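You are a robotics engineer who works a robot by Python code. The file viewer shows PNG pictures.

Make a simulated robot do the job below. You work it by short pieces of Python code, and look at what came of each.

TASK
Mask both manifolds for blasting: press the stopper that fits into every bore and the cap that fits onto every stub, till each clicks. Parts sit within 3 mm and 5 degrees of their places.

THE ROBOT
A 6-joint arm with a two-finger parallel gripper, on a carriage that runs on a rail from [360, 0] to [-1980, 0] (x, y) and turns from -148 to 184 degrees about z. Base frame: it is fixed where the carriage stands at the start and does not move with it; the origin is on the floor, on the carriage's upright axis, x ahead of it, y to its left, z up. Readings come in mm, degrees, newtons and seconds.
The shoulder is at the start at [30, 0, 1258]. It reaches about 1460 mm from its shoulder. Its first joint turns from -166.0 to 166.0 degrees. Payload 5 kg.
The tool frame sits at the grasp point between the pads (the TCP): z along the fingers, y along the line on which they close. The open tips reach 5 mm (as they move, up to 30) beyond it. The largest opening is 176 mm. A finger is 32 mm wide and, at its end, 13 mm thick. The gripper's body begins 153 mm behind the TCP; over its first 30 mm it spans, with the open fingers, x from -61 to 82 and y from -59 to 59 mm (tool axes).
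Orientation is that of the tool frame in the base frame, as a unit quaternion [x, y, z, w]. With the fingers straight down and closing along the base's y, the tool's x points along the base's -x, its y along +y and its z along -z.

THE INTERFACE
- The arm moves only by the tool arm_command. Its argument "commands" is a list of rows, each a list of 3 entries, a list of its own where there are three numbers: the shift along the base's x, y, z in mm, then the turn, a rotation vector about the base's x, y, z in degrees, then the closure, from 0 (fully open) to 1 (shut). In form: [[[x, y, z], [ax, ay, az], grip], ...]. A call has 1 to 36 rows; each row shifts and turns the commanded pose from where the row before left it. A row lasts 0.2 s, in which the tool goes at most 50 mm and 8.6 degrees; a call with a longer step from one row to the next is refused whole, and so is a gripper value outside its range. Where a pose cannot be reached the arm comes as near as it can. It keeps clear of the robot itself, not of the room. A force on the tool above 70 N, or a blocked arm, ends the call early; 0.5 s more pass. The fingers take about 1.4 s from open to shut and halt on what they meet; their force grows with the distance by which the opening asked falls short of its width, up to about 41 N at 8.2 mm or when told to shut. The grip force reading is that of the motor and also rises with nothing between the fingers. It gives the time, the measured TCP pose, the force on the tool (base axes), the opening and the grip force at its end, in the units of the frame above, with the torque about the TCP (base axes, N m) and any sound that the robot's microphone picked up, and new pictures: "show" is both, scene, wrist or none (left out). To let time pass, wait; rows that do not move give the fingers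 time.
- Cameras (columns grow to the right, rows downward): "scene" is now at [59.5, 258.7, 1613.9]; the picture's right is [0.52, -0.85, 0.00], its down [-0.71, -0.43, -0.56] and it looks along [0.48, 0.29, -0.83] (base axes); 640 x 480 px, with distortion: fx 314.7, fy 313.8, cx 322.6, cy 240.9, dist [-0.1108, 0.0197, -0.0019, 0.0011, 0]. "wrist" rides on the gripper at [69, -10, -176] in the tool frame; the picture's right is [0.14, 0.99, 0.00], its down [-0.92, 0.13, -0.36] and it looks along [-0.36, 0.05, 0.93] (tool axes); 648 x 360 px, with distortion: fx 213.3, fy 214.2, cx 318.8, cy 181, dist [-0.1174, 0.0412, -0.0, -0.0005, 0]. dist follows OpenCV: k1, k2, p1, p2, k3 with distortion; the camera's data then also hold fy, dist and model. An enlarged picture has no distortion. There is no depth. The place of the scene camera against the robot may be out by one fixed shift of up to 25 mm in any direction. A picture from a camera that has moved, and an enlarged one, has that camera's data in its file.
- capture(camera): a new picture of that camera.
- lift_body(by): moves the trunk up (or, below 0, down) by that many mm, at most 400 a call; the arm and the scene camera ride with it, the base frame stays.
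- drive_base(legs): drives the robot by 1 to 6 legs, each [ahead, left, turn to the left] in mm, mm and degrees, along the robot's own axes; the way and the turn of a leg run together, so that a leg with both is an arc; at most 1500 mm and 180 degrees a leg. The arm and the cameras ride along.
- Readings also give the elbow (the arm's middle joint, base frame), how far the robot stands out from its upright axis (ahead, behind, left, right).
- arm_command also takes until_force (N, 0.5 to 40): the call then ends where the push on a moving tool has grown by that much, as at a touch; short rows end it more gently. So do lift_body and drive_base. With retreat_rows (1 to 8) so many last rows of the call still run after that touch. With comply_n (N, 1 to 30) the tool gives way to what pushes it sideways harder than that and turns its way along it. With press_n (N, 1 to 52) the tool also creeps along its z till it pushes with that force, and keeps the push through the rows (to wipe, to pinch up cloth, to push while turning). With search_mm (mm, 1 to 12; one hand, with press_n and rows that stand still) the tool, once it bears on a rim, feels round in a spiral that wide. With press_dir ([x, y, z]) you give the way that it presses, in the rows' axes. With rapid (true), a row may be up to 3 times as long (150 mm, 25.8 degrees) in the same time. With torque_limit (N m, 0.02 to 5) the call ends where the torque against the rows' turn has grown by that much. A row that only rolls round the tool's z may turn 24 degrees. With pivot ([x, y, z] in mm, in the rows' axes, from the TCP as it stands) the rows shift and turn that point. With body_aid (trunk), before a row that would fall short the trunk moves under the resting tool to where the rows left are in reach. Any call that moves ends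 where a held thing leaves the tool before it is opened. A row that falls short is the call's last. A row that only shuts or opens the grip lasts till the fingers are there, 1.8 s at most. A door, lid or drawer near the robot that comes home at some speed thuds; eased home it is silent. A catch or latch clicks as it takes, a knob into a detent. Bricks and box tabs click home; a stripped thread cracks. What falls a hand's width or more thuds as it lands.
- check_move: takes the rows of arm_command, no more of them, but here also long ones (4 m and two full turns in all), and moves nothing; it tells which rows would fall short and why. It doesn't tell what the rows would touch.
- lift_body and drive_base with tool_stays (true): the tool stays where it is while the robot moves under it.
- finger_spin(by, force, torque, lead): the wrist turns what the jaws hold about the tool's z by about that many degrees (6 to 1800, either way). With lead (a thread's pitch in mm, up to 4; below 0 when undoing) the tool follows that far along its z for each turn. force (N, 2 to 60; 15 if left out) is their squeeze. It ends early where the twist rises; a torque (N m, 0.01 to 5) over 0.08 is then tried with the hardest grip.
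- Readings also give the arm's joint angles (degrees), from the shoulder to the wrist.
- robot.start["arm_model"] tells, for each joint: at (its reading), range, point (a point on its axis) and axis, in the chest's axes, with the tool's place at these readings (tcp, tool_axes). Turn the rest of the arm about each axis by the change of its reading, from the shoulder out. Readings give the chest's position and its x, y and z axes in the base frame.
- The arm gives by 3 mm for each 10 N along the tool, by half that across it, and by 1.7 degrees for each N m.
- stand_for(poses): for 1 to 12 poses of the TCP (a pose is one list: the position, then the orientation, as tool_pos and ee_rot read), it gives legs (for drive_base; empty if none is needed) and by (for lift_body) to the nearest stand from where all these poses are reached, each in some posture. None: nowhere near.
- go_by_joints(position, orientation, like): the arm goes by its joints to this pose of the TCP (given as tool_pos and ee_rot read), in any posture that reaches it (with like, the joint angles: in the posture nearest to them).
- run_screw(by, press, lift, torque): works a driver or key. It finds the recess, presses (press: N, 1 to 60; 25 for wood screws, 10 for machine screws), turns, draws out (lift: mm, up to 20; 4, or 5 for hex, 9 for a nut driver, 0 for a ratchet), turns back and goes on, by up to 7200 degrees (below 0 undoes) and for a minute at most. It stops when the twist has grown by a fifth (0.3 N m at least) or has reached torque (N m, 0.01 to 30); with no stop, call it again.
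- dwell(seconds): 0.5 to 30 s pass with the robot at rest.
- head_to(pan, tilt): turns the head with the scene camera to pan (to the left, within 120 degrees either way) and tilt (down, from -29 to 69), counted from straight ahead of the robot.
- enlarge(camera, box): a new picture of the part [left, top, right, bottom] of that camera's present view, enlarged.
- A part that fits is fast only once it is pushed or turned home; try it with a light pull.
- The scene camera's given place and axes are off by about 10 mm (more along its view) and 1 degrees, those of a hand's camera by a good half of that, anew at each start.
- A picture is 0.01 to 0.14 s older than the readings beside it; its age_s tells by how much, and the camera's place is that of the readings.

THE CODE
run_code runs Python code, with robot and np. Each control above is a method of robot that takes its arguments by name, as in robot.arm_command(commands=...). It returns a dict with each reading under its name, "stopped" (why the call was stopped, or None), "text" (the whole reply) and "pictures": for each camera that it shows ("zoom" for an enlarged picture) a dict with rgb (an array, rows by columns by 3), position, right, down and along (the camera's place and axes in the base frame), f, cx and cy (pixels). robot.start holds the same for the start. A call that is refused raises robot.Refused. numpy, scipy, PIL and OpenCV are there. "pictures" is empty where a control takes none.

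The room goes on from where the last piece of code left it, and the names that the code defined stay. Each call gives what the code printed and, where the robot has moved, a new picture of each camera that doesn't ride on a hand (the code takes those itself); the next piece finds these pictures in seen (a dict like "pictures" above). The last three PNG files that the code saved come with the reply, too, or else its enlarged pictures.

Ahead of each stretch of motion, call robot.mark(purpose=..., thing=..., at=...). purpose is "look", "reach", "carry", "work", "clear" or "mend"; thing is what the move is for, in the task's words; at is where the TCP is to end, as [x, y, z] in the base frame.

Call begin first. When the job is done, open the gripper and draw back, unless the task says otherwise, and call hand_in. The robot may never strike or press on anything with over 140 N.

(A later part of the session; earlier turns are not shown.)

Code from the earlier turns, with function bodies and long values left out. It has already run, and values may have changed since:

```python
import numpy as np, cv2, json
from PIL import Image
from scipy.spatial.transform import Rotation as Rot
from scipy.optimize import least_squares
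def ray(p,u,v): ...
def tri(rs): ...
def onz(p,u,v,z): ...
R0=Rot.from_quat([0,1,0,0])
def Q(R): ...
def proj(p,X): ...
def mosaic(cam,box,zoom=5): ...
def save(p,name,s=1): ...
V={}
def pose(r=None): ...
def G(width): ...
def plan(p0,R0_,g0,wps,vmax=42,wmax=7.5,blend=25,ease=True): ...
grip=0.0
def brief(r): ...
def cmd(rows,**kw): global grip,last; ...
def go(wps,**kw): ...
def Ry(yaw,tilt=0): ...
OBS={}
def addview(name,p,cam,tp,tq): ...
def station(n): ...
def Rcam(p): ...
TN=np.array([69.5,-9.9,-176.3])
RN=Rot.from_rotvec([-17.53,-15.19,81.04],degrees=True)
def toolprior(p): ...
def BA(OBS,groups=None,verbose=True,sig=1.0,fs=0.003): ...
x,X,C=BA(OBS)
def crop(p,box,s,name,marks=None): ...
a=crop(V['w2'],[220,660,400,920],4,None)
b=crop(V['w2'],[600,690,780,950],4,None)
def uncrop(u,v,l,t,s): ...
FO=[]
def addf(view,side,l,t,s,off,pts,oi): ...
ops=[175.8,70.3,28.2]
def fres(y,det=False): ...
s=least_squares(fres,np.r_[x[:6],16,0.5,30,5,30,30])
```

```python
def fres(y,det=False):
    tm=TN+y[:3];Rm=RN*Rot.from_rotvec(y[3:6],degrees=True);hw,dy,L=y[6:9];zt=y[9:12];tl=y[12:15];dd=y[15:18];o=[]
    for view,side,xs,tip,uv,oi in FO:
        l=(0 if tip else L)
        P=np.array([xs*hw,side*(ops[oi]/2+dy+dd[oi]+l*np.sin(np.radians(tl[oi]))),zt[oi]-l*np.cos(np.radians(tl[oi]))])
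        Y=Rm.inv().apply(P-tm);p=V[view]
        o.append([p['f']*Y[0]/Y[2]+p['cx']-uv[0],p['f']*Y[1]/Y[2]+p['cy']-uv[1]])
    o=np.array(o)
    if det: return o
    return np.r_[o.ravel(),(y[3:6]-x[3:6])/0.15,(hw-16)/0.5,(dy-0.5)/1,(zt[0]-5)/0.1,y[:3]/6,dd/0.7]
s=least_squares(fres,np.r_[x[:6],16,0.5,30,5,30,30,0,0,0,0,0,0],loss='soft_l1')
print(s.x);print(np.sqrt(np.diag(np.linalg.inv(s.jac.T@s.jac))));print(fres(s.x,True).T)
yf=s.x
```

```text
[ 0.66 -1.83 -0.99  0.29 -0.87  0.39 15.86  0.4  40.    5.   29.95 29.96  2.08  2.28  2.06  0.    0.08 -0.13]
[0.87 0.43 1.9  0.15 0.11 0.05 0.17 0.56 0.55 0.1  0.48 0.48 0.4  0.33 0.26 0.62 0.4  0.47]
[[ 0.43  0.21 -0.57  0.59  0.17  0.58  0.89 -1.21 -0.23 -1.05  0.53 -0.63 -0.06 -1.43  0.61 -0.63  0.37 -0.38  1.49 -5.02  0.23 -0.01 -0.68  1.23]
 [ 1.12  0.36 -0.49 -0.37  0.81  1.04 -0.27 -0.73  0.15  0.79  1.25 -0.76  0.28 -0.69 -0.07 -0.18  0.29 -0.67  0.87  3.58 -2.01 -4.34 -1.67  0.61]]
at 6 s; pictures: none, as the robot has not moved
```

```python
import inspect
MP=dict(m=yf[:3].copy(),s=np.array([0.7,0.4,1.9]))
def BA(OBS,groups=None,verbose=True,sig=1.0,fs=0.002):
    sts=sorted({station(n) for n in OBS});rep={station(n):V[n] for n in OBS}
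    names=sorted({k for o in OBS.values() for k in o})
    X0={}
    for k in names:
        rs=[ray(V[n],*OBS[n][k]) for n in OBS if k in OBS[n]]
        if len({station(n) for n in OBS if k in OBS[n]})>=2: X0[k]=tri(rs)[0]
    names=list(X0);ix={k:i for i,k in enumerate(names)}
    pri={s:(toolprior(rep[s]) if rep[s]['cam']=='wrist' else (np.array(rep[s]['position'],float),Rcam(rep[s]))) for s in sts}
    ns=len(sts);NF=12;o0=8+NF
    ob={n:(np.array([ix[k] for k in OBS[n] if k in ix]),np.array([OBS[n][k] for k in OBS[n] if k in ix],float)) for n in OBS}
    def cams(x):
        tm=TN+x[:3];Rm=RN*Rot.from_rotvec(x[3:6],degrees=True);C={}
        for i,s in enumerate(sts):
            d=x[o0+6*i:o0+6+6*i];p,R=pri[s];p=p+d[:3];R=Rot.from_rotvec(d[3:],degrees=True)*R
            C[s]=(p+R.apply(tm),R*Rm,1+x[6]) if rep[s]['cam']=='wrist' else (p,R,1+x[7])
        return C
    fc={}
    def res(x,split=False):
        C=cams(x);X=x[o0+6*ns:].reshape(-1,3);out=[];det={}
        for n,(I,uv) in ob.items():
            c,R,k=C[station(n)];Y=R.inv().apply(X[I]-c);p=V[n]
            e=np.stack([k*p['f']*Y[:,0]/Y[:,2]+p['cx'],k*p['f']*Y[:,1]/Y[:,2]+p['cy']],1)-uv
            det[n]=e;out.append(e.ravel()/sig)
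        if split: return det
        y=np.r_[x[:6],x[8:o0]];key=y.tobytes()
        if key not in fc: fc[key]=fres(y,True).ravel()
        out+=[fc[key]/1.0,[(y[6]-16)/0.3,(y[7]-0.5)/1,(y[9]-5)/0.1],y[15:18]/0.3]
        out+=[x[:3]/6,x[3:6]/0.7,x[6:8]/fs]
        for i,s in enumerate(sts):
            d=x[o0+6*i:o0+6+6*i]
            out+=[d[:3]/0.4,d[3:]/0.06] if rep[s]['cam']=='wrist' else [d[:3]/25,d[3:]/2]
        for g in groups or []:
            z_=X[[ix[k] for k in g if k in ix],2];out.append((z_-z_.mean())/0.15)
        return np.concatenate(out)
    x0=np.r_[yf[:6],0,0,yf[6:],np.zeros(6*ns),np.array([X0[k] for k in names]).ravel()]
    s=least_squares(res,x0,loss='soft_l1',f_scale=1.5,x_scale='jac')
    x=s.x;X=dict(zip(names,x[o0+6*ns:].reshape(-1,3)))
    cov=np.linalg.inv(s.jac.T@s.jac)
    if verbose:
        print('mount',x[:6],'+-',np.sqrt(np.diag(cov))[:6],'f',x[6:8]*100,'fing',x[8:o0])
        for i,s_ in enumerate(sts): print(s_,x[o0+6*i:o0+6+6*i])
        for n,e in res(x,True).items():
            m=np.linalg.norm(e,axis=1);print(n,round(np.sqrt((m**2).mean()),2),[(names[ob[n][0][j]],e[j].round(1).tolist()) for j in np.where(m>2.5)[0]])
    return x,X,cams(x)
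groups=[[k for k in X if k[0]=='h'],['Mb1','Mb3','Mb4','Mb6','Mf1','Mf2','Mf3','Mf5','Mf6','MBR','MFL','MFR'],['Mb5','Mf4'],['Nf1','Nf2','Nf4'],['Nb2','Nb3','Nb4']]
xb,X,C=BA(OBS,groups)
def cal(n):
    p=dict(V[n]);c,R,k=C[station(n) if station(n) in C else n[:2]];M=R.as_matrix();p.update(position=c,right=M[:,0],down=M[:,1],along=M[:,2],f=p['f']*k);return p
for k in X:
    if k[0] not in 'hmt': print(k,X[k])
print([X[k] for k in X if k[:3]=='tab'],X['hF1'])
ims=[]
for k in ['b3','b1','r2','y4','y2','g3','o1','r4']:
    u,v=proj(cal('s1'),X[k]-[0,0,13])[0];ims.append(crop(V['s1'],[int(u)-50,int(v)-50,int(u)+50,int(v)+50],4,None))
save(np.vstack([np.hstack(ims[:4]),np.hstack(ims[4:])]),'parts.png')
```

```text
mount [ 1.06 -1.83 -0.53  0.14 -0.89  0.41] +- [0.51 0.24 0.98 0.09 0.06 0.04] f [0.03 0.02] fing [15.85  0.3  39.65  5.   29.75 29.74  2.36  2.4   2.07 -0.03  0.08 -0.06]
s0 [-16.87  -6.08   1.81  -0.7   -0.42   0.09]
s1 [-16.12  -8.94   0.28  -0.57  -0.45   0.2 ]
w0 [ 0.16 -0.09 -0.01 -0.01  0.02 -0.05]
w1 [ 0.13  0.16  0.27  0.04 -0.01 -0.02]
w2 [ 0.04 -0.07 -0.11  0.04 -0.03  0.01]
w3 [-0.38  0.01 -0.13 -0.03 -0.    0.01]
w1 0.78 []
w2 0.93 [('y6', [3.2, 1.4]), ('o1', [3.3, 0.1])]
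w3 0.52 []
s1 0.67 []
w0a 1.19 [('matBR', [-0.9, 2.8])]
w0b 0.82 []
w0c 0.76 []
s0m1 0.66 []
s0m2 0.75 []
s0a 0.67 []
s0c 0.48 []
MBR [930.3  509.46 926.51]
MFL [827.47 778.17 926.51]
MFR [827.59 509.72 926.51]
Mb1 [905.44 756.64 926.49]
Mb2 [904.13 711.05 939.72]
Mb3 [905.44 666.92 926.49]
Mb4 [905.22 621.92 926.5 ]
Mb5 [904.75 576.88 939.09]
Mb6 [905.35 531.87 926.51]
Mf1 [853.54 756.88 926.5 ]
Mf2 [853.5  711.97 926.51]
Mf3 [853.55 667.09 926.49]
Mf4 [852.72 621.85 939.08]
Mf5 [853.29 577.25 926.51]
Mf6 [853.32 531.93 926.51]
NBL [918.87 445.14 981.71]
NBR [919.58 253.88 980.38]
NFL [833.28 444.45 924.77]
NFR [833.76 253.48 923.39]
Nb1 [890.8  421.18 977.63]
Nb2 [897.22 373.29 968.46]
Nb3 [897.   325.11 968.46]
Nb4 [896.96 277.01 968.45]
Nf1 [854.31 421.22 938.88]
Nf2 [854.35 373.14 938.87]
Nf3 [847.12 325.02 948.85]
Nf4 [854.24 277.19 938.87]
b1 [797.1  480.25 903.6 ]
b2 [799.99 307.39 903.76]
b3 [604.82 509.26 904.51]
b4 [599.75 391.04 905.31]
g1 [691.59 651.12 905.16]
g2 [727.22 537.   904.48]
g3 [591.12 339.59 894.92]
o1 [756.33 769.65 894.62]
o2 [671.46 234.23 894.84]
r1 [793.32 627.93 903.48]
r2 [793.02 531.37 904.43]
r3 [776.76 252.96 903.82]
r4 [608.68 274.09 905.36]
y1 [798.65 780.64 904.58]
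y2 [784.49 700.48 904.45]
y3 [606.16 716.79 904.44]
y4 [615.81 598.68 904.69]
y5 [751.32 461.27 903.31]
y6 [748.95 403.12 903.46]
[array([1006.55,  816.5 ,  877.6 ]), array([1004.76,  219.61,  878.7 ]), array([579.86, 818.63, 876.35]), array([579.46, 220.12, 877.21])] [655.59 294.27 887.44]
at 6 s; pictures: parts.png
```

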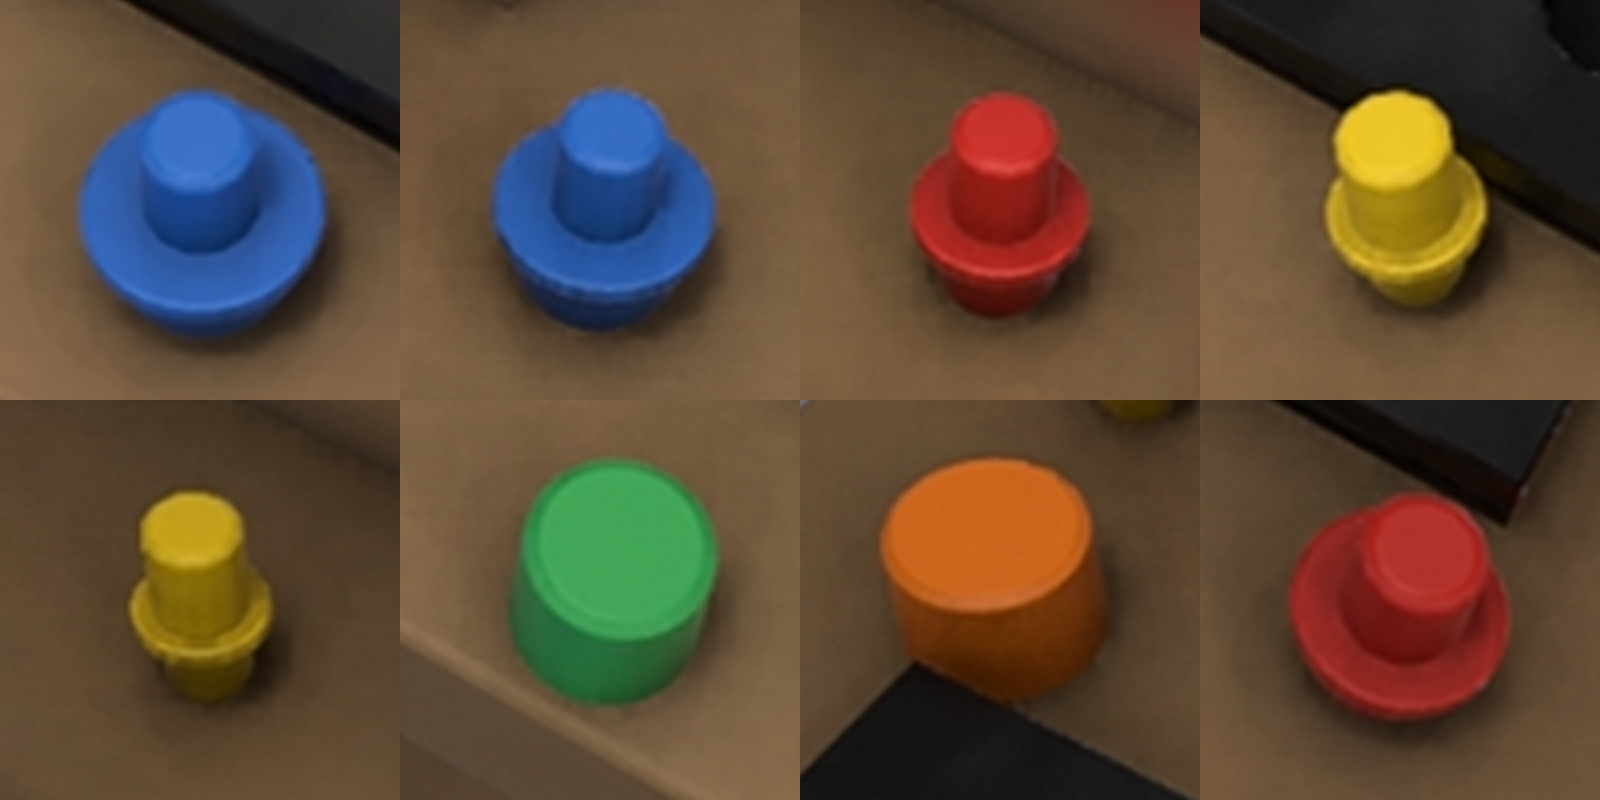

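```python
def score(im,c):
    im=im.astype(np.float32);R_,G_,B_=im[...,0],im[...,1],im[...,2];S=im.sum(-1)+25
    if c=='b': return (B_-R_)/S-0.13
    if c=='r': return (R_-G_)/S-0.25
    if c=='g': return (G_-np.maximum(R_,B_))/S-0.08
    if c=='y': return (G_-B_)/S-0.22
    if c=='o': return (R_-B_)/S-0.34
def contour(p,c,Xc,rad=22,up=3):
    u,v=proj(p,Xc)[0];d=np.linalg.norm(Xc-p['position']);cs=((Xc-p['position'])@p['along'])/d
    h=int(rad*p['f']/d/cs**2)+3;l,t=int(u)-h,int(v)-h
    im=crop(p,[l,t,l+2*h,t+2*h],up,None)
    m=(cv2.GaussianBlur(score(im,c),(0,0),up*0.5)>0).astype(np.uint8)
    cs_,_=cv2.findContours(m,cv2.RETR_EXTERNAL,cv2.CHAIN_APPROX_NONE)
    cs_=[k for k in cs_ if cv2.contourArea(k)>100]
    if not cs_: return np.zeros((0,2))
    k=max(cs_,key=lambda k:cv2.pointPolygonTest(k,(h*up*1.,h*up*1.),True))[:,0,:].astype(float)
    k=k[::max(1,len(k)//90)]
    return (k+0.5)/up-0.5+[l,t]
def rbox(r,z,R,z0,z1,c):
    dx=r-(R-c);dz=np.abs(z-(z0+z1)/2)-((z1-z0)/2-c)
    return np.hypot(np.maximum(dx,0),np.maximum(dz,0))+np.minimum(np.maximum(dx,dz),0)-c
def sdf(r,z,c,d):
    if c in 'go': return rbox(r,z,d[0],0,d[1],0.8)
    rk,H,rf,zf0,zf1,rp0,rp1=d
    return np.minimum(np.minimum(rbox(r,z,rk,zf0,H,0.9),rbox(r,z,rf,zf0,zf1,0.3)),rbox(r,z,rp0+(rp1-rp0)*np.clip(z/zf0,0,1),0,zf1,0.6))
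def rays(p,uv):
    D=p['along']+((uv[:,0:1]-p['cx'])*p['right']+(uv[:,1:2]-p['cy'])*p['down'])/p['f']
    return D/np.linalg.norm(D,axis=1,keepdims=True)
TS=np.linspace(-22,22,221)
def sil(o,D,base,ax,c,d):
    t=((base+ax*12-o)@D.T)[:,None]+TS[None]
    P=o-base+D[:,None,:]*t[...,None];z=P@ax;r=np.sqrt(np.maximum((P*P).sum(-1)-z*z,0))
    return sdf(r,z,c,d).min(1)
UP=np.array([0,0,1.]);ZT=877.4
DIM={'b':[5.5,27,13,11,13,9,10],'r':[5.5,27,10,11,13,6.5,7.5],'y':[5.5,27,7.5,11,13,4.5,5.5],'g':[9,17.5],'o':[13,17.5]}
parts=[k for k in X if k[0] in 'brygo' and k[1].isdigit()]
CON={}
for k in parts:
    for n in ['s1','w1','w2','w3']:
        if k in OBS[n]:
            p=cal(n);uv=contour(p,k[0],X[k]-[0,0,12]);CON[k,n]=(p['position'],rays(p,uv),uv)
B={}
for c in 'brygo':
    ks=[k for k in parts if k[0]==c];nd=len(DIM[c])
    def f(y):
        return np.concatenate([sil(CON[k,n][0],CON[k,n][1],np.r_[y[nd+2*i:nd+2*i+2],ZT+(10 if k in('g1','g2') else 0)],UP,c,y[:nd]) for i,k in enumerate(ks) for n in ['s1','w1','w2','w3'] if (k,n) in CON])
    s=least_squares(f,np.r_[DIM[c],np.array([X[k][:2] for k in ks]).ravel()],loss='cauchy',f_scale=0.3,diff_step=None)
    DIM[c]=s.x[:nd];print(c,s.x[:nd],'med',np.median(np.abs(s.fun)).round(2))
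    for i,k in enumerate(ks): B[k]=np.r_[s.x[nd+2*i:nd+2*i+2],ZT+(10 if k in('g1','g2') else 0)];print('  ',k,B[k],B[k][:2]-X[k][:2])
```

```text
b [   6.33   27.74   15.42   12.96   13.04   12.76 -617.94] med 0.02
   b1 [796.9  480.28 877.4 ] [-0.2   0.03]
   b2 [800.22 307.83 877.4 ] [0.23 0.44]
   b3 [605.18 509.63 877.4 ] [0.37 0.37]
   b4 [600.24 391.54 877.4 ] [0.49 0.5 ]
r [    5.98    28.19    17.92    12.62    12.7     14.21 -1597.76] med 0.02
   r1 [793.59 628.13 877.4 ] [0.27 0.2 ]
   r2 [793.13 531.84 877.4 ] [0.11 0.48]
   r3 [777.16 253.6  877.4 ] [0.39 0.64]
   r4 [608.8  274.46 877.4 ] [0.12 0.36]
y [   4.3    29.1    26.26   11.73   11.81    5.53 -425.38] med 0.02
   y1 [799.08 780.74 877.4 ] [0.43 0.09]
   y2 [785.27 701.7  877.4 ] [0.78 1.22]
   y3 [606.49 717.74 877.4 ] [0.33 0.95]
   y4 [616.08 599.2  877.4 ] [0.28 0.52]
   y5 [750.96 461.73 877.4 ] [-0.35  0.46]
   y6 [749.04 403.66 877.4 ] [0.09 0.54]
g [10.42 18.69] med 0.2
   g1 [691.77 651.48 887.4 ] [0.18 0.36]
   g2 [727.2  537.05 887.4 ] [-0.03  0.06]
   g3 [590.8  339.52 877.4 ] [-0.32 -0.07]
o [13.14 18.36] med 0.16
   o1 [756.46 769.79 877.4 ] [0.13 0.14]
   o2 [671.48 234.38 877.4 ] [0.02 0.15]
at 6 s; pictures: none, as the robot has not moved
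```

```python
DIM.update({'b':np.array([5.5,27.5,13,11,13,9,10]),'r':np.array([5.5,27.5,10,11,13,6.5,7.5]),'y':np.array([5.5,27.5,7.5,11,13,4.5,5.5])})
for c in 'bry':
    ks=[k for k in parts if k[0]==c];nd=7;d0=DIM[c].copy()
    def f(y):
        return np.concatenate([sil(CON[k,n][0],CON[k,n][1],np.r_[y[nd+2*i:nd+2*i+2],ZT],UP,c,y[:nd]) for i,k in enumerate(ks) for n in ['s1','w1','w2','w3'] if (k,n) in CON]+[[(y[4]-y[3]-2)*1,(y[6]-y[5]-0.7)*0.5]])
    y0=np.r_[d0,np.array([X[k][:2] for k in ks]).ravel()]
    s=least_squares(f,y0,loss='cauchy',f_scale=0.3,bounds=(y0-2.5,y0+2.5))
    DIM[c]=s.x[:nd];print(c,s.x[:nd],'med',np.median(np.abs(s.fun)).round(2))
    for i,k in enumerate(ks): B[k]=np.r_[s.x[nd+2*i:nd+2*i+2],ZT];print('  ',k,B[k],B[k][:2]-X[k][:2])
def circ(c,ax,r,n=40):
    a=np.cross(ax,[0.3,0.9,0.1]);a/=np.linalg.norm(a);b=np.cross(ax,a);t=np.linspace(0,2*np.pi,n,endpoint=False)
    return c+r*(np.cos(t)[:,None]*a+np.sin(t)[:,None]*b)
def rings(base,ax,c):
    d=DIM[c]
    L=[(d[0],0),(d[0],d[1]-0.5)] if c in 'go' else [(d[0],d[1]-0.5),(d[0],d[4]),(d[2],d[4]),(d[5],0.3)]
    return np.vstack([circ(base+ax*z,ax,r,24) for r,z in L])
def show(p,Xc,pts,h=50,size=400):
    u,v=proj(p,Xc)[0];u,v=int(u),int(v)
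    return crop(p,[u-h,v-h,u+h,v+h],size/2/h,None,proj(p,pts) if pts is not None else None)[:size,:size]
ims=[show(cal(n),B[k]+[0,0,13],rings(B[k],UP,k[0]),h) for k,n,h in [('b1','s1',50),('r2','s1',50),('y4','s1',50),('g3','s1',50),('b2','w3',70),('r3','w3',70),('y3','w3',70),('o1','w3',70)]]
save(np.vstack([np.hstack(ims[:4]),np.hstack(ims[4:])]),'parts.png')
# bore sizes
def fitcirc(p,c,ax,r,wid=1.6,pol=0):
    g=cv2.GaussianBlur(p['rgb'].astype(np.float32).mean(-1),(0,0),0.7)
    from scipy.ndimage import map_coordinates
    U=circ(np.zeros(3),ax,1,48);rs=np.linspace(r-wid,r+wid,41)
    P=c+U[:,None]*rs[None,:,None];uv=proj(p,P.reshape(-1,3));I=map_coordinates(g,[uv[:,1],uv[:,0]],order=1).reshape(48,41)
    D=np.gradient(I,axis=1);D=np.abs(D) if pol==0 else D*pol
    rr=rs[D.argmax(1)]
    a=np.cross(ax,[0.3,0.9,0.1]);a/=np.linalg.norm(a);b=np.cross(ax,a)
    s=least_squares(lambda y:np.hypot(U@a*rr-y[0],U@b*rr-y[1])-y[2],[0,0,r],loss='cauchy',f_scale=0.15)
    return c+a*s.x[0]+b*s.x[1],s.x[2],np.median(np.abs(s.fun))
Np=np.array([X[k] for k in ['Nf1','Nf2','Nf4','Nb2','Nb3','Nb4','NBL','NBR','NFL','NFR']])
NN=np.linalg.svd(Np-Np.mean(0))[2][2];NN*=np.sign(NN[2]);print('normal',NN*100,np.degrees(np.arctan2(-NN[0],NN[2])))
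FIT={'Mf1':'b','Mf2':'y','Mf3':'r','Mf4':'g','Mf5':'y','Mf6':'r','Mb1':'r','Mb2':'o','Mb3':'y','Mb4':'b','Mb5':'g','Mb6':'y','Nf1':'y','Nf2':'b','Nf3':'g','Nf4':'r','Nb1':'o','Nb2':'r','Nb3':'y','Nb4':'b'}
RB={'y':5.8,'r':7.5,'b':10,'g':6.3,'o':9.5}
for k,c in FIT.items():
    o=[]
    for n in ['s1','w1','w2','w3']:
        if k in OBS[n]:
            cc,rr,e=fitcirc(cal(n),X[k],UP if k[0]=='M' else NN,RB[c],pol=0 if c in 'go' else 1);o.append((n,round(2*rr,1),(cc-X[k]).round(1).tolist()))
    print(k,c,o)
```

```text
b [ 6.49 27.62 13.46 11.36 13.33  9.02  7.5 ] med 0.07
   b1 [797.03 480.2  877.4 ] [-0.07 -0.05]
   b2 [800.16 307.78 877.4 ] [0.17 0.38]
   b3 [605.12 509.55 877.4 ] [0.3  0.29]
   b4 [600.17 391.44 877.4 ] [0.41 0.4 ]
r [ 6.51 27.64 11.   11.17 13.04  6.84  5.  ] med 0.11
   r1 [793.51 628.06 877.4 ] [0.19 0.14]
   r2 [793.09 531.77 877.4 ] [0.07 0.4 ]
   r3 [777.08 253.44 877.4 ] [0.32 0.48]
   r4 [608.66 274.33 877.4 ] [-0.02  0.23]
y [ 6.29 28.03 10.   11.81 11.9   4.63  5.28] med 0.04
   y1 [798.87 780.84 877.4 ] [0.22 0.2 ]
   y2 [785.02 701.23 877.4 ] [0.53 0.75]
   y3 [606.41 717.24 877.4 ] [0.25 0.45]
   y4 [616.01 598.88 877.4 ] [0.2 0.2]
   y5 [750.89 461.59 877.4 ] [-0.43  0.32]
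   y6 [748.84 403.41 877.4 ] [-0.11  0.29]
normal [-55.84  -0.4   82.96] 33.945988142274466
Mf1 b [('s1', np.float64(20.9), [-0.6, -0.1, 0.0]), ('w1', np.float64(20.7), [-0.0, -0.3, 0.0]), ('w2', np.float64(20.6), [-0.2, -0.3, 0.0])]
Mf2 y [('s1', np.float64(11.7), [-0.8, -0.1, 0.0]), ('w1', np.float64(11.7), [-0.2, -0.5, 0.0]), ('w2', np.float64(11.7), [-0.3, -0.4, 0.0])]
Mf3 r [('s1', np.float64(16.1), [-0.6, -0.2, 0.0]), ('w1', np.float64(15.7), [-0.3, -0.5, 0.0]), ('w2', np.float64(15.9), [-0.4, -0.6, 0.0])]
Mf4 g [('s1', np.float64(11.0), [-0.9, -0.4, 0.0]), ('w1', np.float64(11.3), [-0.6, 0.7, 0.0])]
Mf5 y [('s1', np.float64(11.8), [-0.6, -0.5, 0.0]), ('w1', np.float64(11.6), [-0.2, -0.6, 0.0])]
Mf6 r [('s1', np.float64(15.8), [-0.7, -0.2, 0.0]), ('w1', np.float64(15.9), [-0.3, -0.4, 0.0]), ('w3', np.float64(15.9), [-0.2, -0.1, 0.0])]
Mb1 r [('s1', np.float64(15.6), [-0.7, 0.1, 0.0]), ('w1', np.float64(15.5), [-0.1, -0.2, 0.0]), ('w2', np.float64(15.6), [-0.2, -0.4, 0.0])]
Mb2 o [('s1', np.float64(17.5), [-0.4, -0.9, 0.0]), ('w1', np.float64(17.5), [-0.9, -0.0, 0.0])]
Mb3 y [('s1', np.float64(11.6), [-0.9, -0.1, 0.0]), ('w1', np.float64(11.6), [-0.1, -0.6, 0.0]), ('w3', np.float64(11.8), [-0.3, -0.3, 0.0])]
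Mb4 b [('s1', np.float64(20.8), [-0.6, -0.2, 0.0]), ('w1', np.float64(20.6), [-0.2, -0.5, 0.0]), ('w3', np.float64(20.8), [-0.0, -0.2, 0.0])]
Mb5 g [('s1', np.float64(12.0), [-1.4, -0.1, 0.0]), ('w1', np.float64(11.4), [-0.8, 0.5, 0.0]), ('w3', np.float64(11.1), [-0.9, 0.4, 0.0])]
Mb6 y [('s1', np.float64(11.9), [-0.8, -0.4, 0.0]), ('w1', np.float64(11.8), [-0.3, -0.4, 0.0]), ('w3', np.float64(11.9), [-0.4, 0.1, 0.0])]
Nf1 y [('s1', np.float64(12.7), [-0.2, 0.1, -0.2]), ('w1', np.float64(12.6), [0.0, 0.0, 0.0]), ('w2', np.float64(12.3), [0.0, -0.1, 0.0]), ('w3', np.float64(12.2), [0.2, 0.0, 0.1])]
Nf2 b [('s1', np.float64(21.8), [-0.2, 0.2, -0.1]), ('w1', np.float64(20.7), [-0.0, -0.2, -0.0]), ('w2', np.float64(21.4), [-0.0, 0.0, -0.0]), ('w3', np.float64(21.2), [0.2, 0.2, 0.1])]
Nf3 g [('s1', np.float64(10.9), [-0.6, -0.2, -0.4]), ('w1', np.float64(11.8), [-0.2, -1.3, -0.1]), ('w3', np.float64(11.6), [-0.9, -0.5, -0.6])]
Nf4 r [('s1', np.float64(16.8), [-0.2, -0.0, -0.1]), ('w1', np.float64(16.2), [-0.0, -0.1, -0.0]), ('w2', np.float64(16.0), [0.1, -0.0, 0.1]), ('w3', np.float64(17.0), [-0.1, 0.0, -0.0])]
Nb1 o [('s1', np.float64(18.0), [-0.6, 0.1, -0.4]), ('w2', np.float64(18.7), [-1.3, 0.5, -0.9]), ('w3', np.float64(20.3), [0.2, -0.2, 0.2])]
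Nb2 r [('s1', np.float64(16.8), [-0.3, 0.1, -0.2]), ('w2', np.float64(16.2), [0.0, -0.2, 0.0]), ('w3', np.float64(16.5), [0.2, 0.1, 0.1])]
Nb3 y [('s1', np.float64(12.8), [-0.2, 0.1, -0.1]), ('w1', np.float64(12.1), [-0.0, -0.0, -0.0]), ('w3', np.float64(12.8), [0.0, -0.1, 0.0])]
Nb4 b [('s1', np.float64(21.8), [-0.1, 0.1, -0.1]), ('w1', np.float64(20.9), [0.0, -0.1, 0.0])]
at 6 s; pictures: parts.png
```

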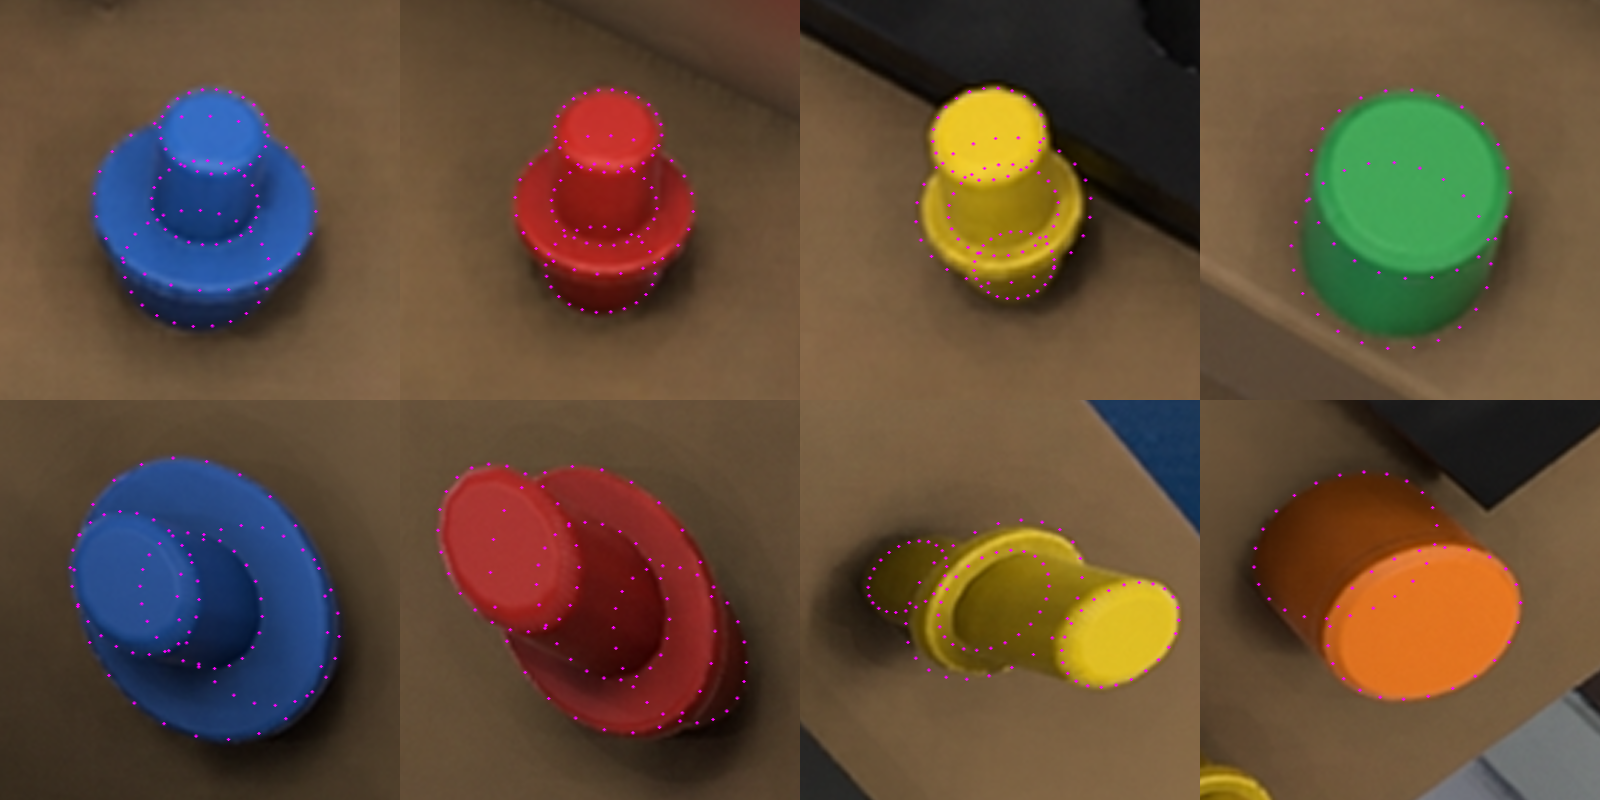

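```python
DIM.update({'b':np.array([6.3,27.5,13.4,11.4,13.3,9.2,10.3]),'r':np.array([6.3,27.5,10.9,11.4,13.3,6.8,7.9]),'y':np.array([6.3,27.5,8.9,11.4,13.3,4.8,5.9])})
TM=TN+xb[:3];RM=RN*Rot.from_rotvec(xb[3:6],degrees=True)
def tipz(w): return -61.6+np.sqrt(92**2-(w/2-24.6)**2)
def toolfrom(c,R): Rt_=R*RM.inv();return c-Rt_.apply(TM),Rt_
for n in ['w1','w2','w3']:
    p,R=toolfrom(*C[n][:2]);print(n,p,(R*R0.inv()).as_rotvec(degrees=True))
est=toolfrom(*C['w3'][:2])
def goe(wps,**kw):
    pk={k:kw.pop(k) for k in ('vmax','wmax','blend','ease') if k in kw}
    rows=plan(est[0],est[1],grip,wps,**pk)
    for i in range(0,len(rows),36): r=cmd(rows[i:i+36],**kw)
    return r
robot.mark(purpose='reach',thing='blue stopper',at=[797,480,921])
r=goe([([797.0,480.2,945],Ry(32),G(24))],show='wrist')
V['w4']=mosaic('wrist',[200,90,460,290],4)
p,R=toolprior(V['w4']);print(p,(R*R0.inv()).as_rotvec(degrees=True))
save(V['w4'],'w4.png')
```

```text
w1 [ 820.63  156.45 1219.47] [-0.03  0.05  0.06]
w2 [ 802.5   372.08 1110.62] [-0.26  0.18 17.8 ]
w3 [ 792.04  483.61 1005.97] [-0.1  -0.02 32.27]
t 6.9 pos [799.3, 478.9, 943.9] rot [-0.278, 0.961, 0.004, 0.0] F [0.0, -0.3, -0.9] T [0.0, -0.02, -0.01] w 25.3 gf 0.0 stop None {"joints allow a turn about the tool's z of": [160.0, -180.0]}
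[799.19 479.66 944.09] [ 0.41  0.03 32.23]
at 7 s; pictures: scene, w4.png
```

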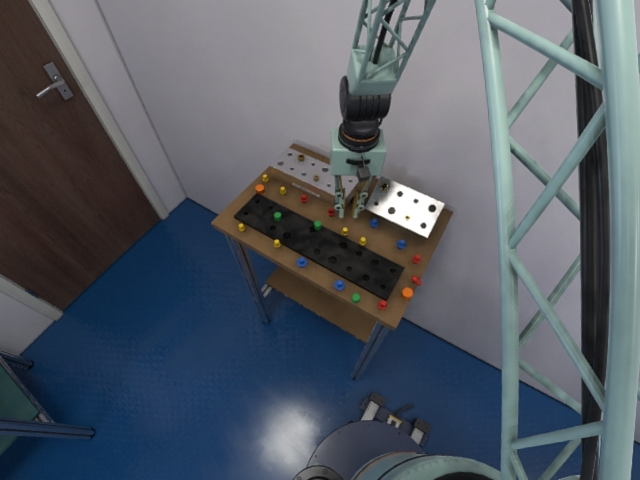

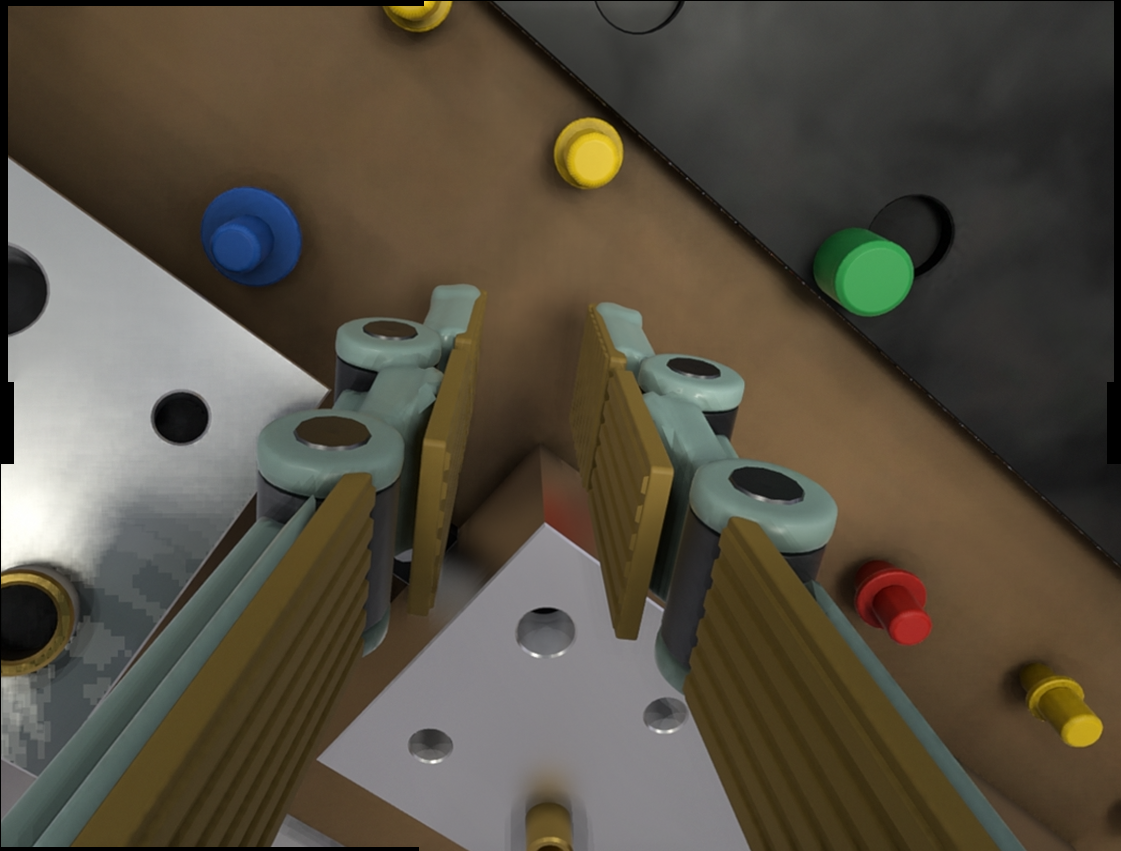

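```python
print(r['text'])
V['s4']=mosaic('scene',[205,135,460,335],6)
save(V['s4'],'s4.png')
print(V['s4']['position'],V['s1']['position'])
```

```text
time: 6.9
tool_pos: [799.3, 478.9, 943.9]
ee_rot: [-0.278, 0.961, 0.004, 0.0]
wrist_force: [0.0, -0.3, -0.9]
torque: [0.0, -0.02, -0.01]
grip_width: 25.3
gripper_force: 0.0
joint angles: [-41.4, 44.6, 0.0, 111.5, 1.3, 23.7, 8.1]
elbow: [627.1, 322.4, 1689.5]
joints allow a turn about the tool's z of: [160.0, -180.0]
trunk travel left (down, up): [-225.0, 125.0]
robot x, y, heading: [229.1, 0.6, 0.1]
stands out: [641.0, 2441.0, 549.0, 247.0]
chest position: [231.1, 0.4, 1258.3]
chest axes: [[1.0, 0.0014, 0.0], [-0.0014, 1.0, 0.0], [0.0, 0.0, 1.0]]
head pan, tilt: [31.5, 56.1]
[ 289.6  258.9 1614. ] [ 288.9  258.9 1613.9]
at 7 s; pictures: s4.png
```

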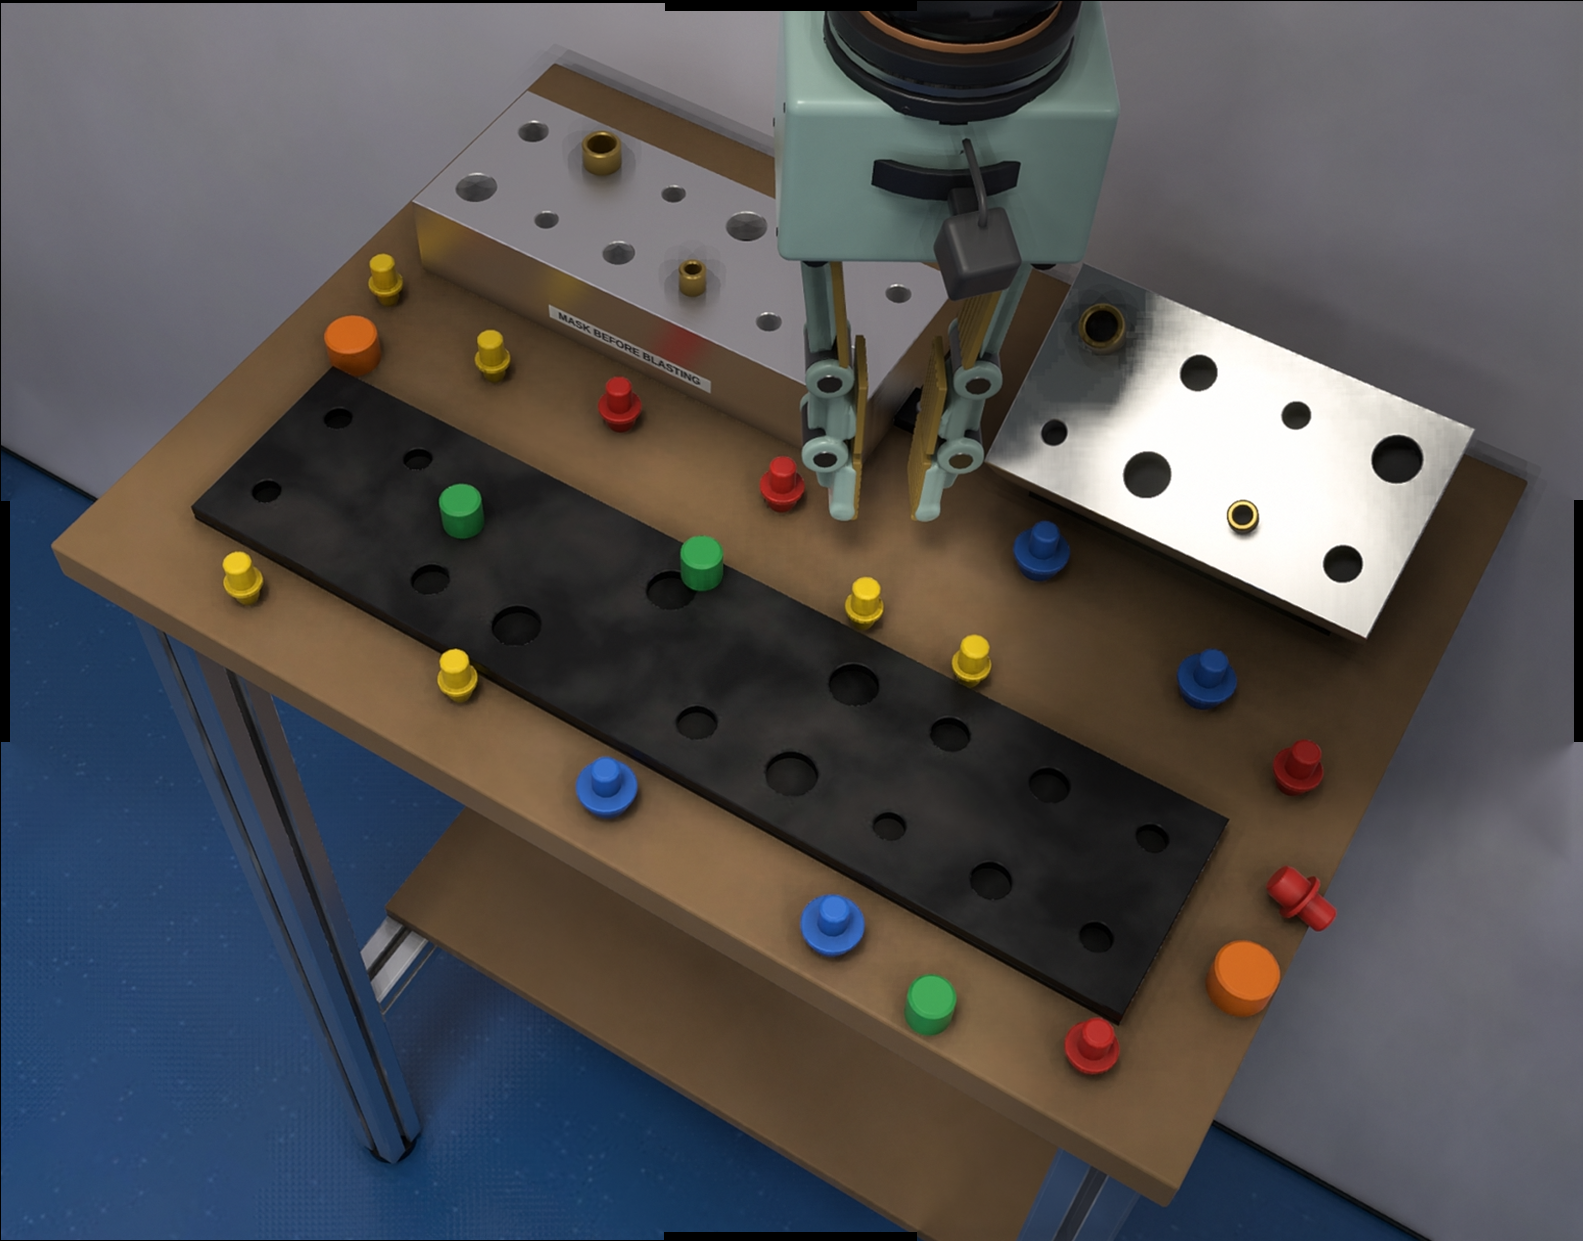

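```python
OBS['w4']={'Nf1':(181,417),'NFL':(330,391),'MFR':(546,523),'Mf6':(546,632),'Mb6':(431,745),'Mf5':(665,715),'MBR':(318,761),'y5':(592,160),'g2':(872,279),'r1':(910,626),'y2':(1082,729),'b1n':(236,246)}
OBS['s4']={k:(v[0]-1,v[1]+1) for k,v in OBS['s1'].items() if k not in('b1','Mb5','MBR','MFR','Mf6','NBL')};OBS['s4']['b1n']=(1045,533)
xb,X,C=BA(OBS,groups)
TM=TN+xb[:3];RM=RN*Rot.from_rotvec(xb[3:6],degrees=True)
print(X['b1n'])
def fitpart(views,c,base,fixz=True,ax=UP,freeax=False,ret=False):
    cons=[]
    for p in views:
        uv=contour(p,c,base+ax*12);cons.append((p['position'],rays(p,uv),uv))
    a=np.cross(ax,[0.3,0.9,0.1]);a/=np.linalg.norm(a);b=np.cross(ax,a)
    def un(y):
        v=ax+(a*y[3]+b*y[4])*0.05;v=v/np.linalg.norm(v);return base+a*y[0]+b*y[1]+ax*y[2]+(ax-v)*12,v
    def f(y):
        bb,v=un(y)
        return np.concatenate([sil(o,D,bb,v,c,DIM[c]) for o,D,_ in cons]+[[y[2]*(30 if fixz else 0.02)],y[3:]*(0.02 if freeax else 30)])
    y=np.zeros(5)
    for fsn in (1.5,0.3): s=least_squares(f,y,loss='cauchy',f_scale=fsn);y=s.x
    bb,v=un(y);return bb,v,float(np.median(np.abs(s.fun)))
b0=np.r_[X['b1n'][:2],ZT]
for vs in (['w4'],['s4'],['w4','s4']): print(vs,fitpart([cal(n) for n in vs],'b',b0))
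B['b1']=fitpart([cal('w4'),cal('s4')],'b',b0)[0]
est=toolfrom(*C['w4'][:2]);print(est[0],(est[1]*R0.inv()).as_rotvec(degrees=True))
# finger shape: knuckle centres from the two cameras
for nm,a,b in [('k1L',(390,329),(961,459)),('k1R',(693,367),(825,459)),('k2L',(333,431),(979,384)),('k2R',(767,484),(829,384))]:
    P,e=tri([ray(cal('w4'),*a),ray(cal('s4'),*b)]);print(nm,est[1].inv().apply(P-est[0]),e)
```

```text
mount [ 1.32 -1.8  -0.38  0.06 -0.91  0.41] +- [0.5  0.23 0.97 0.09 0.06 0.04] f [0.08 0.02] fing [15.86  0.29 39.51  5.   29.66 29.65  2.48  2.44  2.1  -0.04  0.07 -0.05]
s0 [-17.23  -6.27   0.76  -0.68  -0.49   0.1 ]
s1 [-16.34  -9.06  -0.53  -0.56  -0.51   0.2 ]
s4 [-16.7   -9.16  -0.48  -0.56  -0.53   0.19]
w0 [ 0.15 -0.06 -0.06 -0.01  0.03 -0.05]
w1 [ 0.15  0.15  0.31  0.05 -0.01 -0.02]
w2 [ 0.21 -0.05 -0.03  0.03 -0.06  0.01]
w3 [ 0.01  0.05 -0.16 -0.06 -0.02  0.02]
w4 [-0.81 -0.08 -0.03  0.02  0.02 -0.01]
w1 0.85 []
w2 0.97 [('y6', [3.1, 1.5]), ('o1', [3.3, 0.0])]
w3 0.57 []
s1 0.59 []
w0a 1.2 [('matBR', [-0.8, 2.8])]
w0b 0.85 []
w0c 0.72 []
s0m1 0.7 []
s0m2 0.82 []
s0a 0.62 []
s0c 0.51 []
w4 0.69 []
s4 0.52 []
[825.79 405.18 904.05]
['w4'] (array([826.46, 405.27, 877.4 ]), array([-0.,  0.,  1.]), 0.051164478155838744)
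['s4'] (array([826.45, 405.53, 877.4 ]), array([0., 0., 1.]), 0.0994045219185159)
['w4', 's4'] (array([826.44, 405.39, 877.4 ]), array([0., 0., 1.]), 0.09701178050053605)
[798.38 479.58 944.06] [ 0.43  0.04 32.22]
k1L [ 17.71 -30.61 -15.86] [0.0, 0.0]
k1R [ 17.11  30.57 -14.38] [0.1, 0.1]
k2L [ 18.11 -31.9  -66.12] [0.3, 0.3]
k2R [ 17.12  32.   -64.29] [0.0, 0.0]
at 7 s; pictures: none, as the robot has not moved
```

```python
Rg=Ry(0,6)
K=B['b1']+[0,0,21.6]
Pg=K-Rg.apply([-10,0,23.0]);print(Pg)
Ph=Pg-Rg.apply([0,0,22])+[-3,0,0];print(Ph)
robot.mark(purpose='mend',thing='blue stopper',at=[float(v) for v in Pg])
LOG=[]
def step(wps,**kw):
    global est
    e0=est;r=goe(wps,**kw);return r
r=goe([([800,430,950],Ry(8,4),G(24)),(Ph,Rg,G(24))],vmax=30,wmax=7,blend=15,show='wrist')
V['w5']=mosaic('wrist',[150,60,470,270],4)
p,R=toolprior(V['w5']);print(p-Ph,(R*Rg.inv()).as_rotvec(degrees=True))
save(V['w5'],'w5.png')
```

```text
[814.09 405.39 920.83]
[808.79 405.39 942.71]
t 8.8 pos [808.5, 407.9, 943.7] rot [0.002, 0.999, 0.002, 0.053] F [-0.5, 0.7, 0.5] T [-0.01, -0.02, 0.0] w 25.3 gf 0.1 stop None {"joints allow a turn about the tool's z of": [120.0, -230.0]}
[-0.11  1.79  1.38] [ 0.22 -0.07 -0.12]
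at 9 s; pictures: scene, w5.png
```

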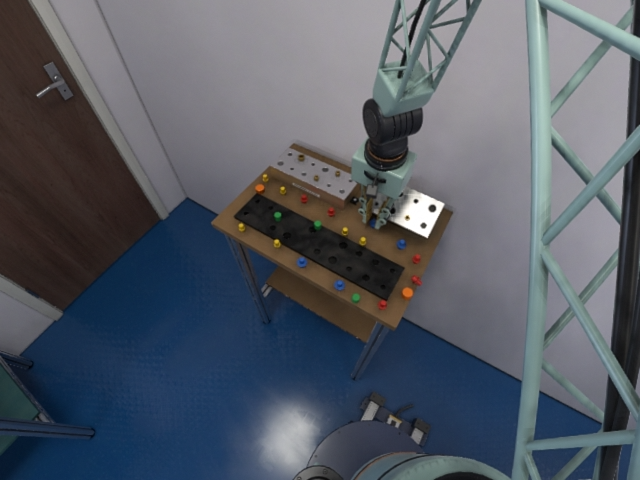

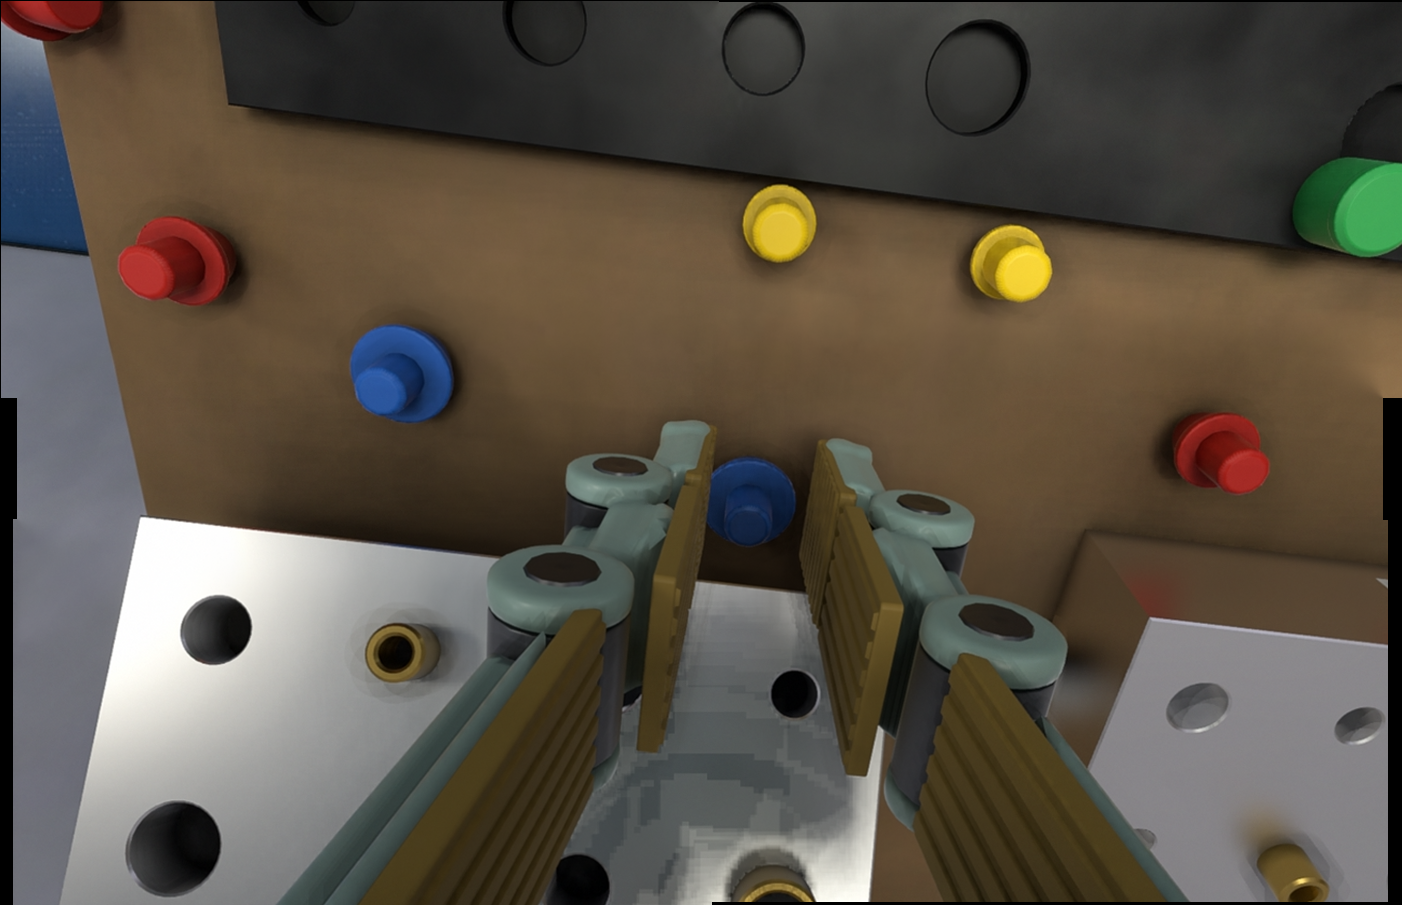

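```python
OBS['w5']={'hB3':(763,48),'hB4':(977,77),'matBR':(229,104),'r3':(145,270),'b2':(380,391),'y6':(780,234),'y5':(1024,274),'r2':(1243,470),'b1n':(748,524),'NFR':(140,516),'Nf4':(216,629),'Nf3':(395,653),'Nf1':(795,693),'Nb4':(173,848),'MFR':(1150,618),'Mf6':(1198,707),'Mf5':(1359,725)}
xb,X,C=BA(OBS,groups)
TM=TN+xb[:3];RM=RN*Rot.from_rotvec(xb[3:6],degrees=True)
est=toolfrom(*C['w5'][:2]);print(est[0]-Ph,(est[1]*Rg.inv()).as_rotvec(degrees=True))
print(fitpart([cal('w5')],'b',B['b1']),fitpart([cal('w4'),cal('w5'),cal('s4')],'b',B['b1'],fixz=False))
print({k:X[k] for k in X if k[0]=='N'})
```

```text
mount [ 1.29 -1.9  -0.25  0.05 -0.88  0.41] +- [0.43 0.22 0.91 0.08 0.06 0.04] f [0.06 0.01] fing [15.85  0.26 39.47  5.   29.63 29.62  2.49  2.45  2.09 -0.06  0.07 -0.04]
s0 [-16.69  -6.49   1.08  -0.67  -0.47   0.12]
s1 [-15.89  -9.22  -0.37  -0.55  -0.5    0.22]
s4 [-16.29  -9.3   -0.36  -0.55  -0.51   0.21]
w0 [ 0.2  -0.03 -0.07 -0.01  0.03 -0.04]
w1 [ 0.16  0.27  0.31  0.04 -0.01 -0.02]
w2 [ 0.2  -0.02  0.09  0.02 -0.05  0.01]
w3 [-0.01  0.11  0.1  -0.08 -0.02  0.02]
w4 [-0.79  0.06  0.07  0.02  0.02 -0.01]
w5 [-0.03 -0.44 -0.74  0.04 -0.01 -0.02]
w1 0.86 []
w2 1.01 [('y6', [3.1, 2.0]), ('o1', [3.2, 0.0])]
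w3 0.58 []
s1 0.59 []
w0a 1.25 [('matBR', [-0.9, 2.9]), ('b2', [0.5, 2.6])]
w0b 0.86 []
w0c 0.73 []
s0m1 0.7 []
s0m2 0.81 []
s0a 0.62 []
s0c 0.53 []
w4 0.76 []
s4 0.53 []
w5 0.84 []
[-0.14  1.35  0.63] [ 0.26 -0.08 -0.14]
(array([826.47, 405.57, 877.4 ]), array([-0.,  0.,  1.]), 0.08141964947944547) (array([826.28, 405.55, 877.89]), array([0., 0., 1.]), 0.08586845106950736)
{'NBL': array([919.3 , 445.31, 981.9 ]), 'NBR': array([919.96, 254.04, 980.57]), 'NFL': array([834.19, 445.08, 924.22]), 'NFR': array([834.19, 253.67, 923.65]), 'Nb1': array([891.27, 421.34, 977.76]), 'Nb2': array([897.65, 373.5 , 968.64]), 'Nb3': array([897.43, 325.31, 968.63]), 'Nb4': array([897.4 , 277.18, 968.63]), 'Nf1': array([854.78, 421.46, 938.92]), 'Nf2': array([854.9 , 373.33, 938.92]), 'Nf3': array([847.73, 325.3 , 948.92]), 'Nf4': array([854.72, 277.4 , 938.91])}
at 9 s; pictures: none, as the robot has not moved
```

```python
B['b1']=np.array([826.35,405.55,877.7])
Pg=B['b1']+[0,0,21.6]-Rg.apply([-10,0,23.0])
robot.mark(purpose='reach',thing='blue stopper',at=[float(v) for v in Pg])
r=goe([(Pg,Rg,G(24))],vmax=7,until_force=6)
V['w6']=mosaic('wrist',[170,70,470,270],4)
p,R=toolprior(V['w6']);print(p-Pg,(R*Rg.inv()).as_rotvec(degrees=True))
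save(V['w6'],'w6.png')
```

```text
t 10.3 pos [814.4, 404.6, 921.6] rot [0.001, 0.999, 0.001, 0.053] F [-0.4, -0.5, 1.1] T [0.03, -0.02, 0.0] w 25.3 gf 0.8 stop None {"joints allow a turn about the tool's z of": [110.0, -230.0]}
[ 0.17 -0.99  0.04] [ 0.05 -0.06 -0.09]
at 10 s; pictures: scene, w6.png
```

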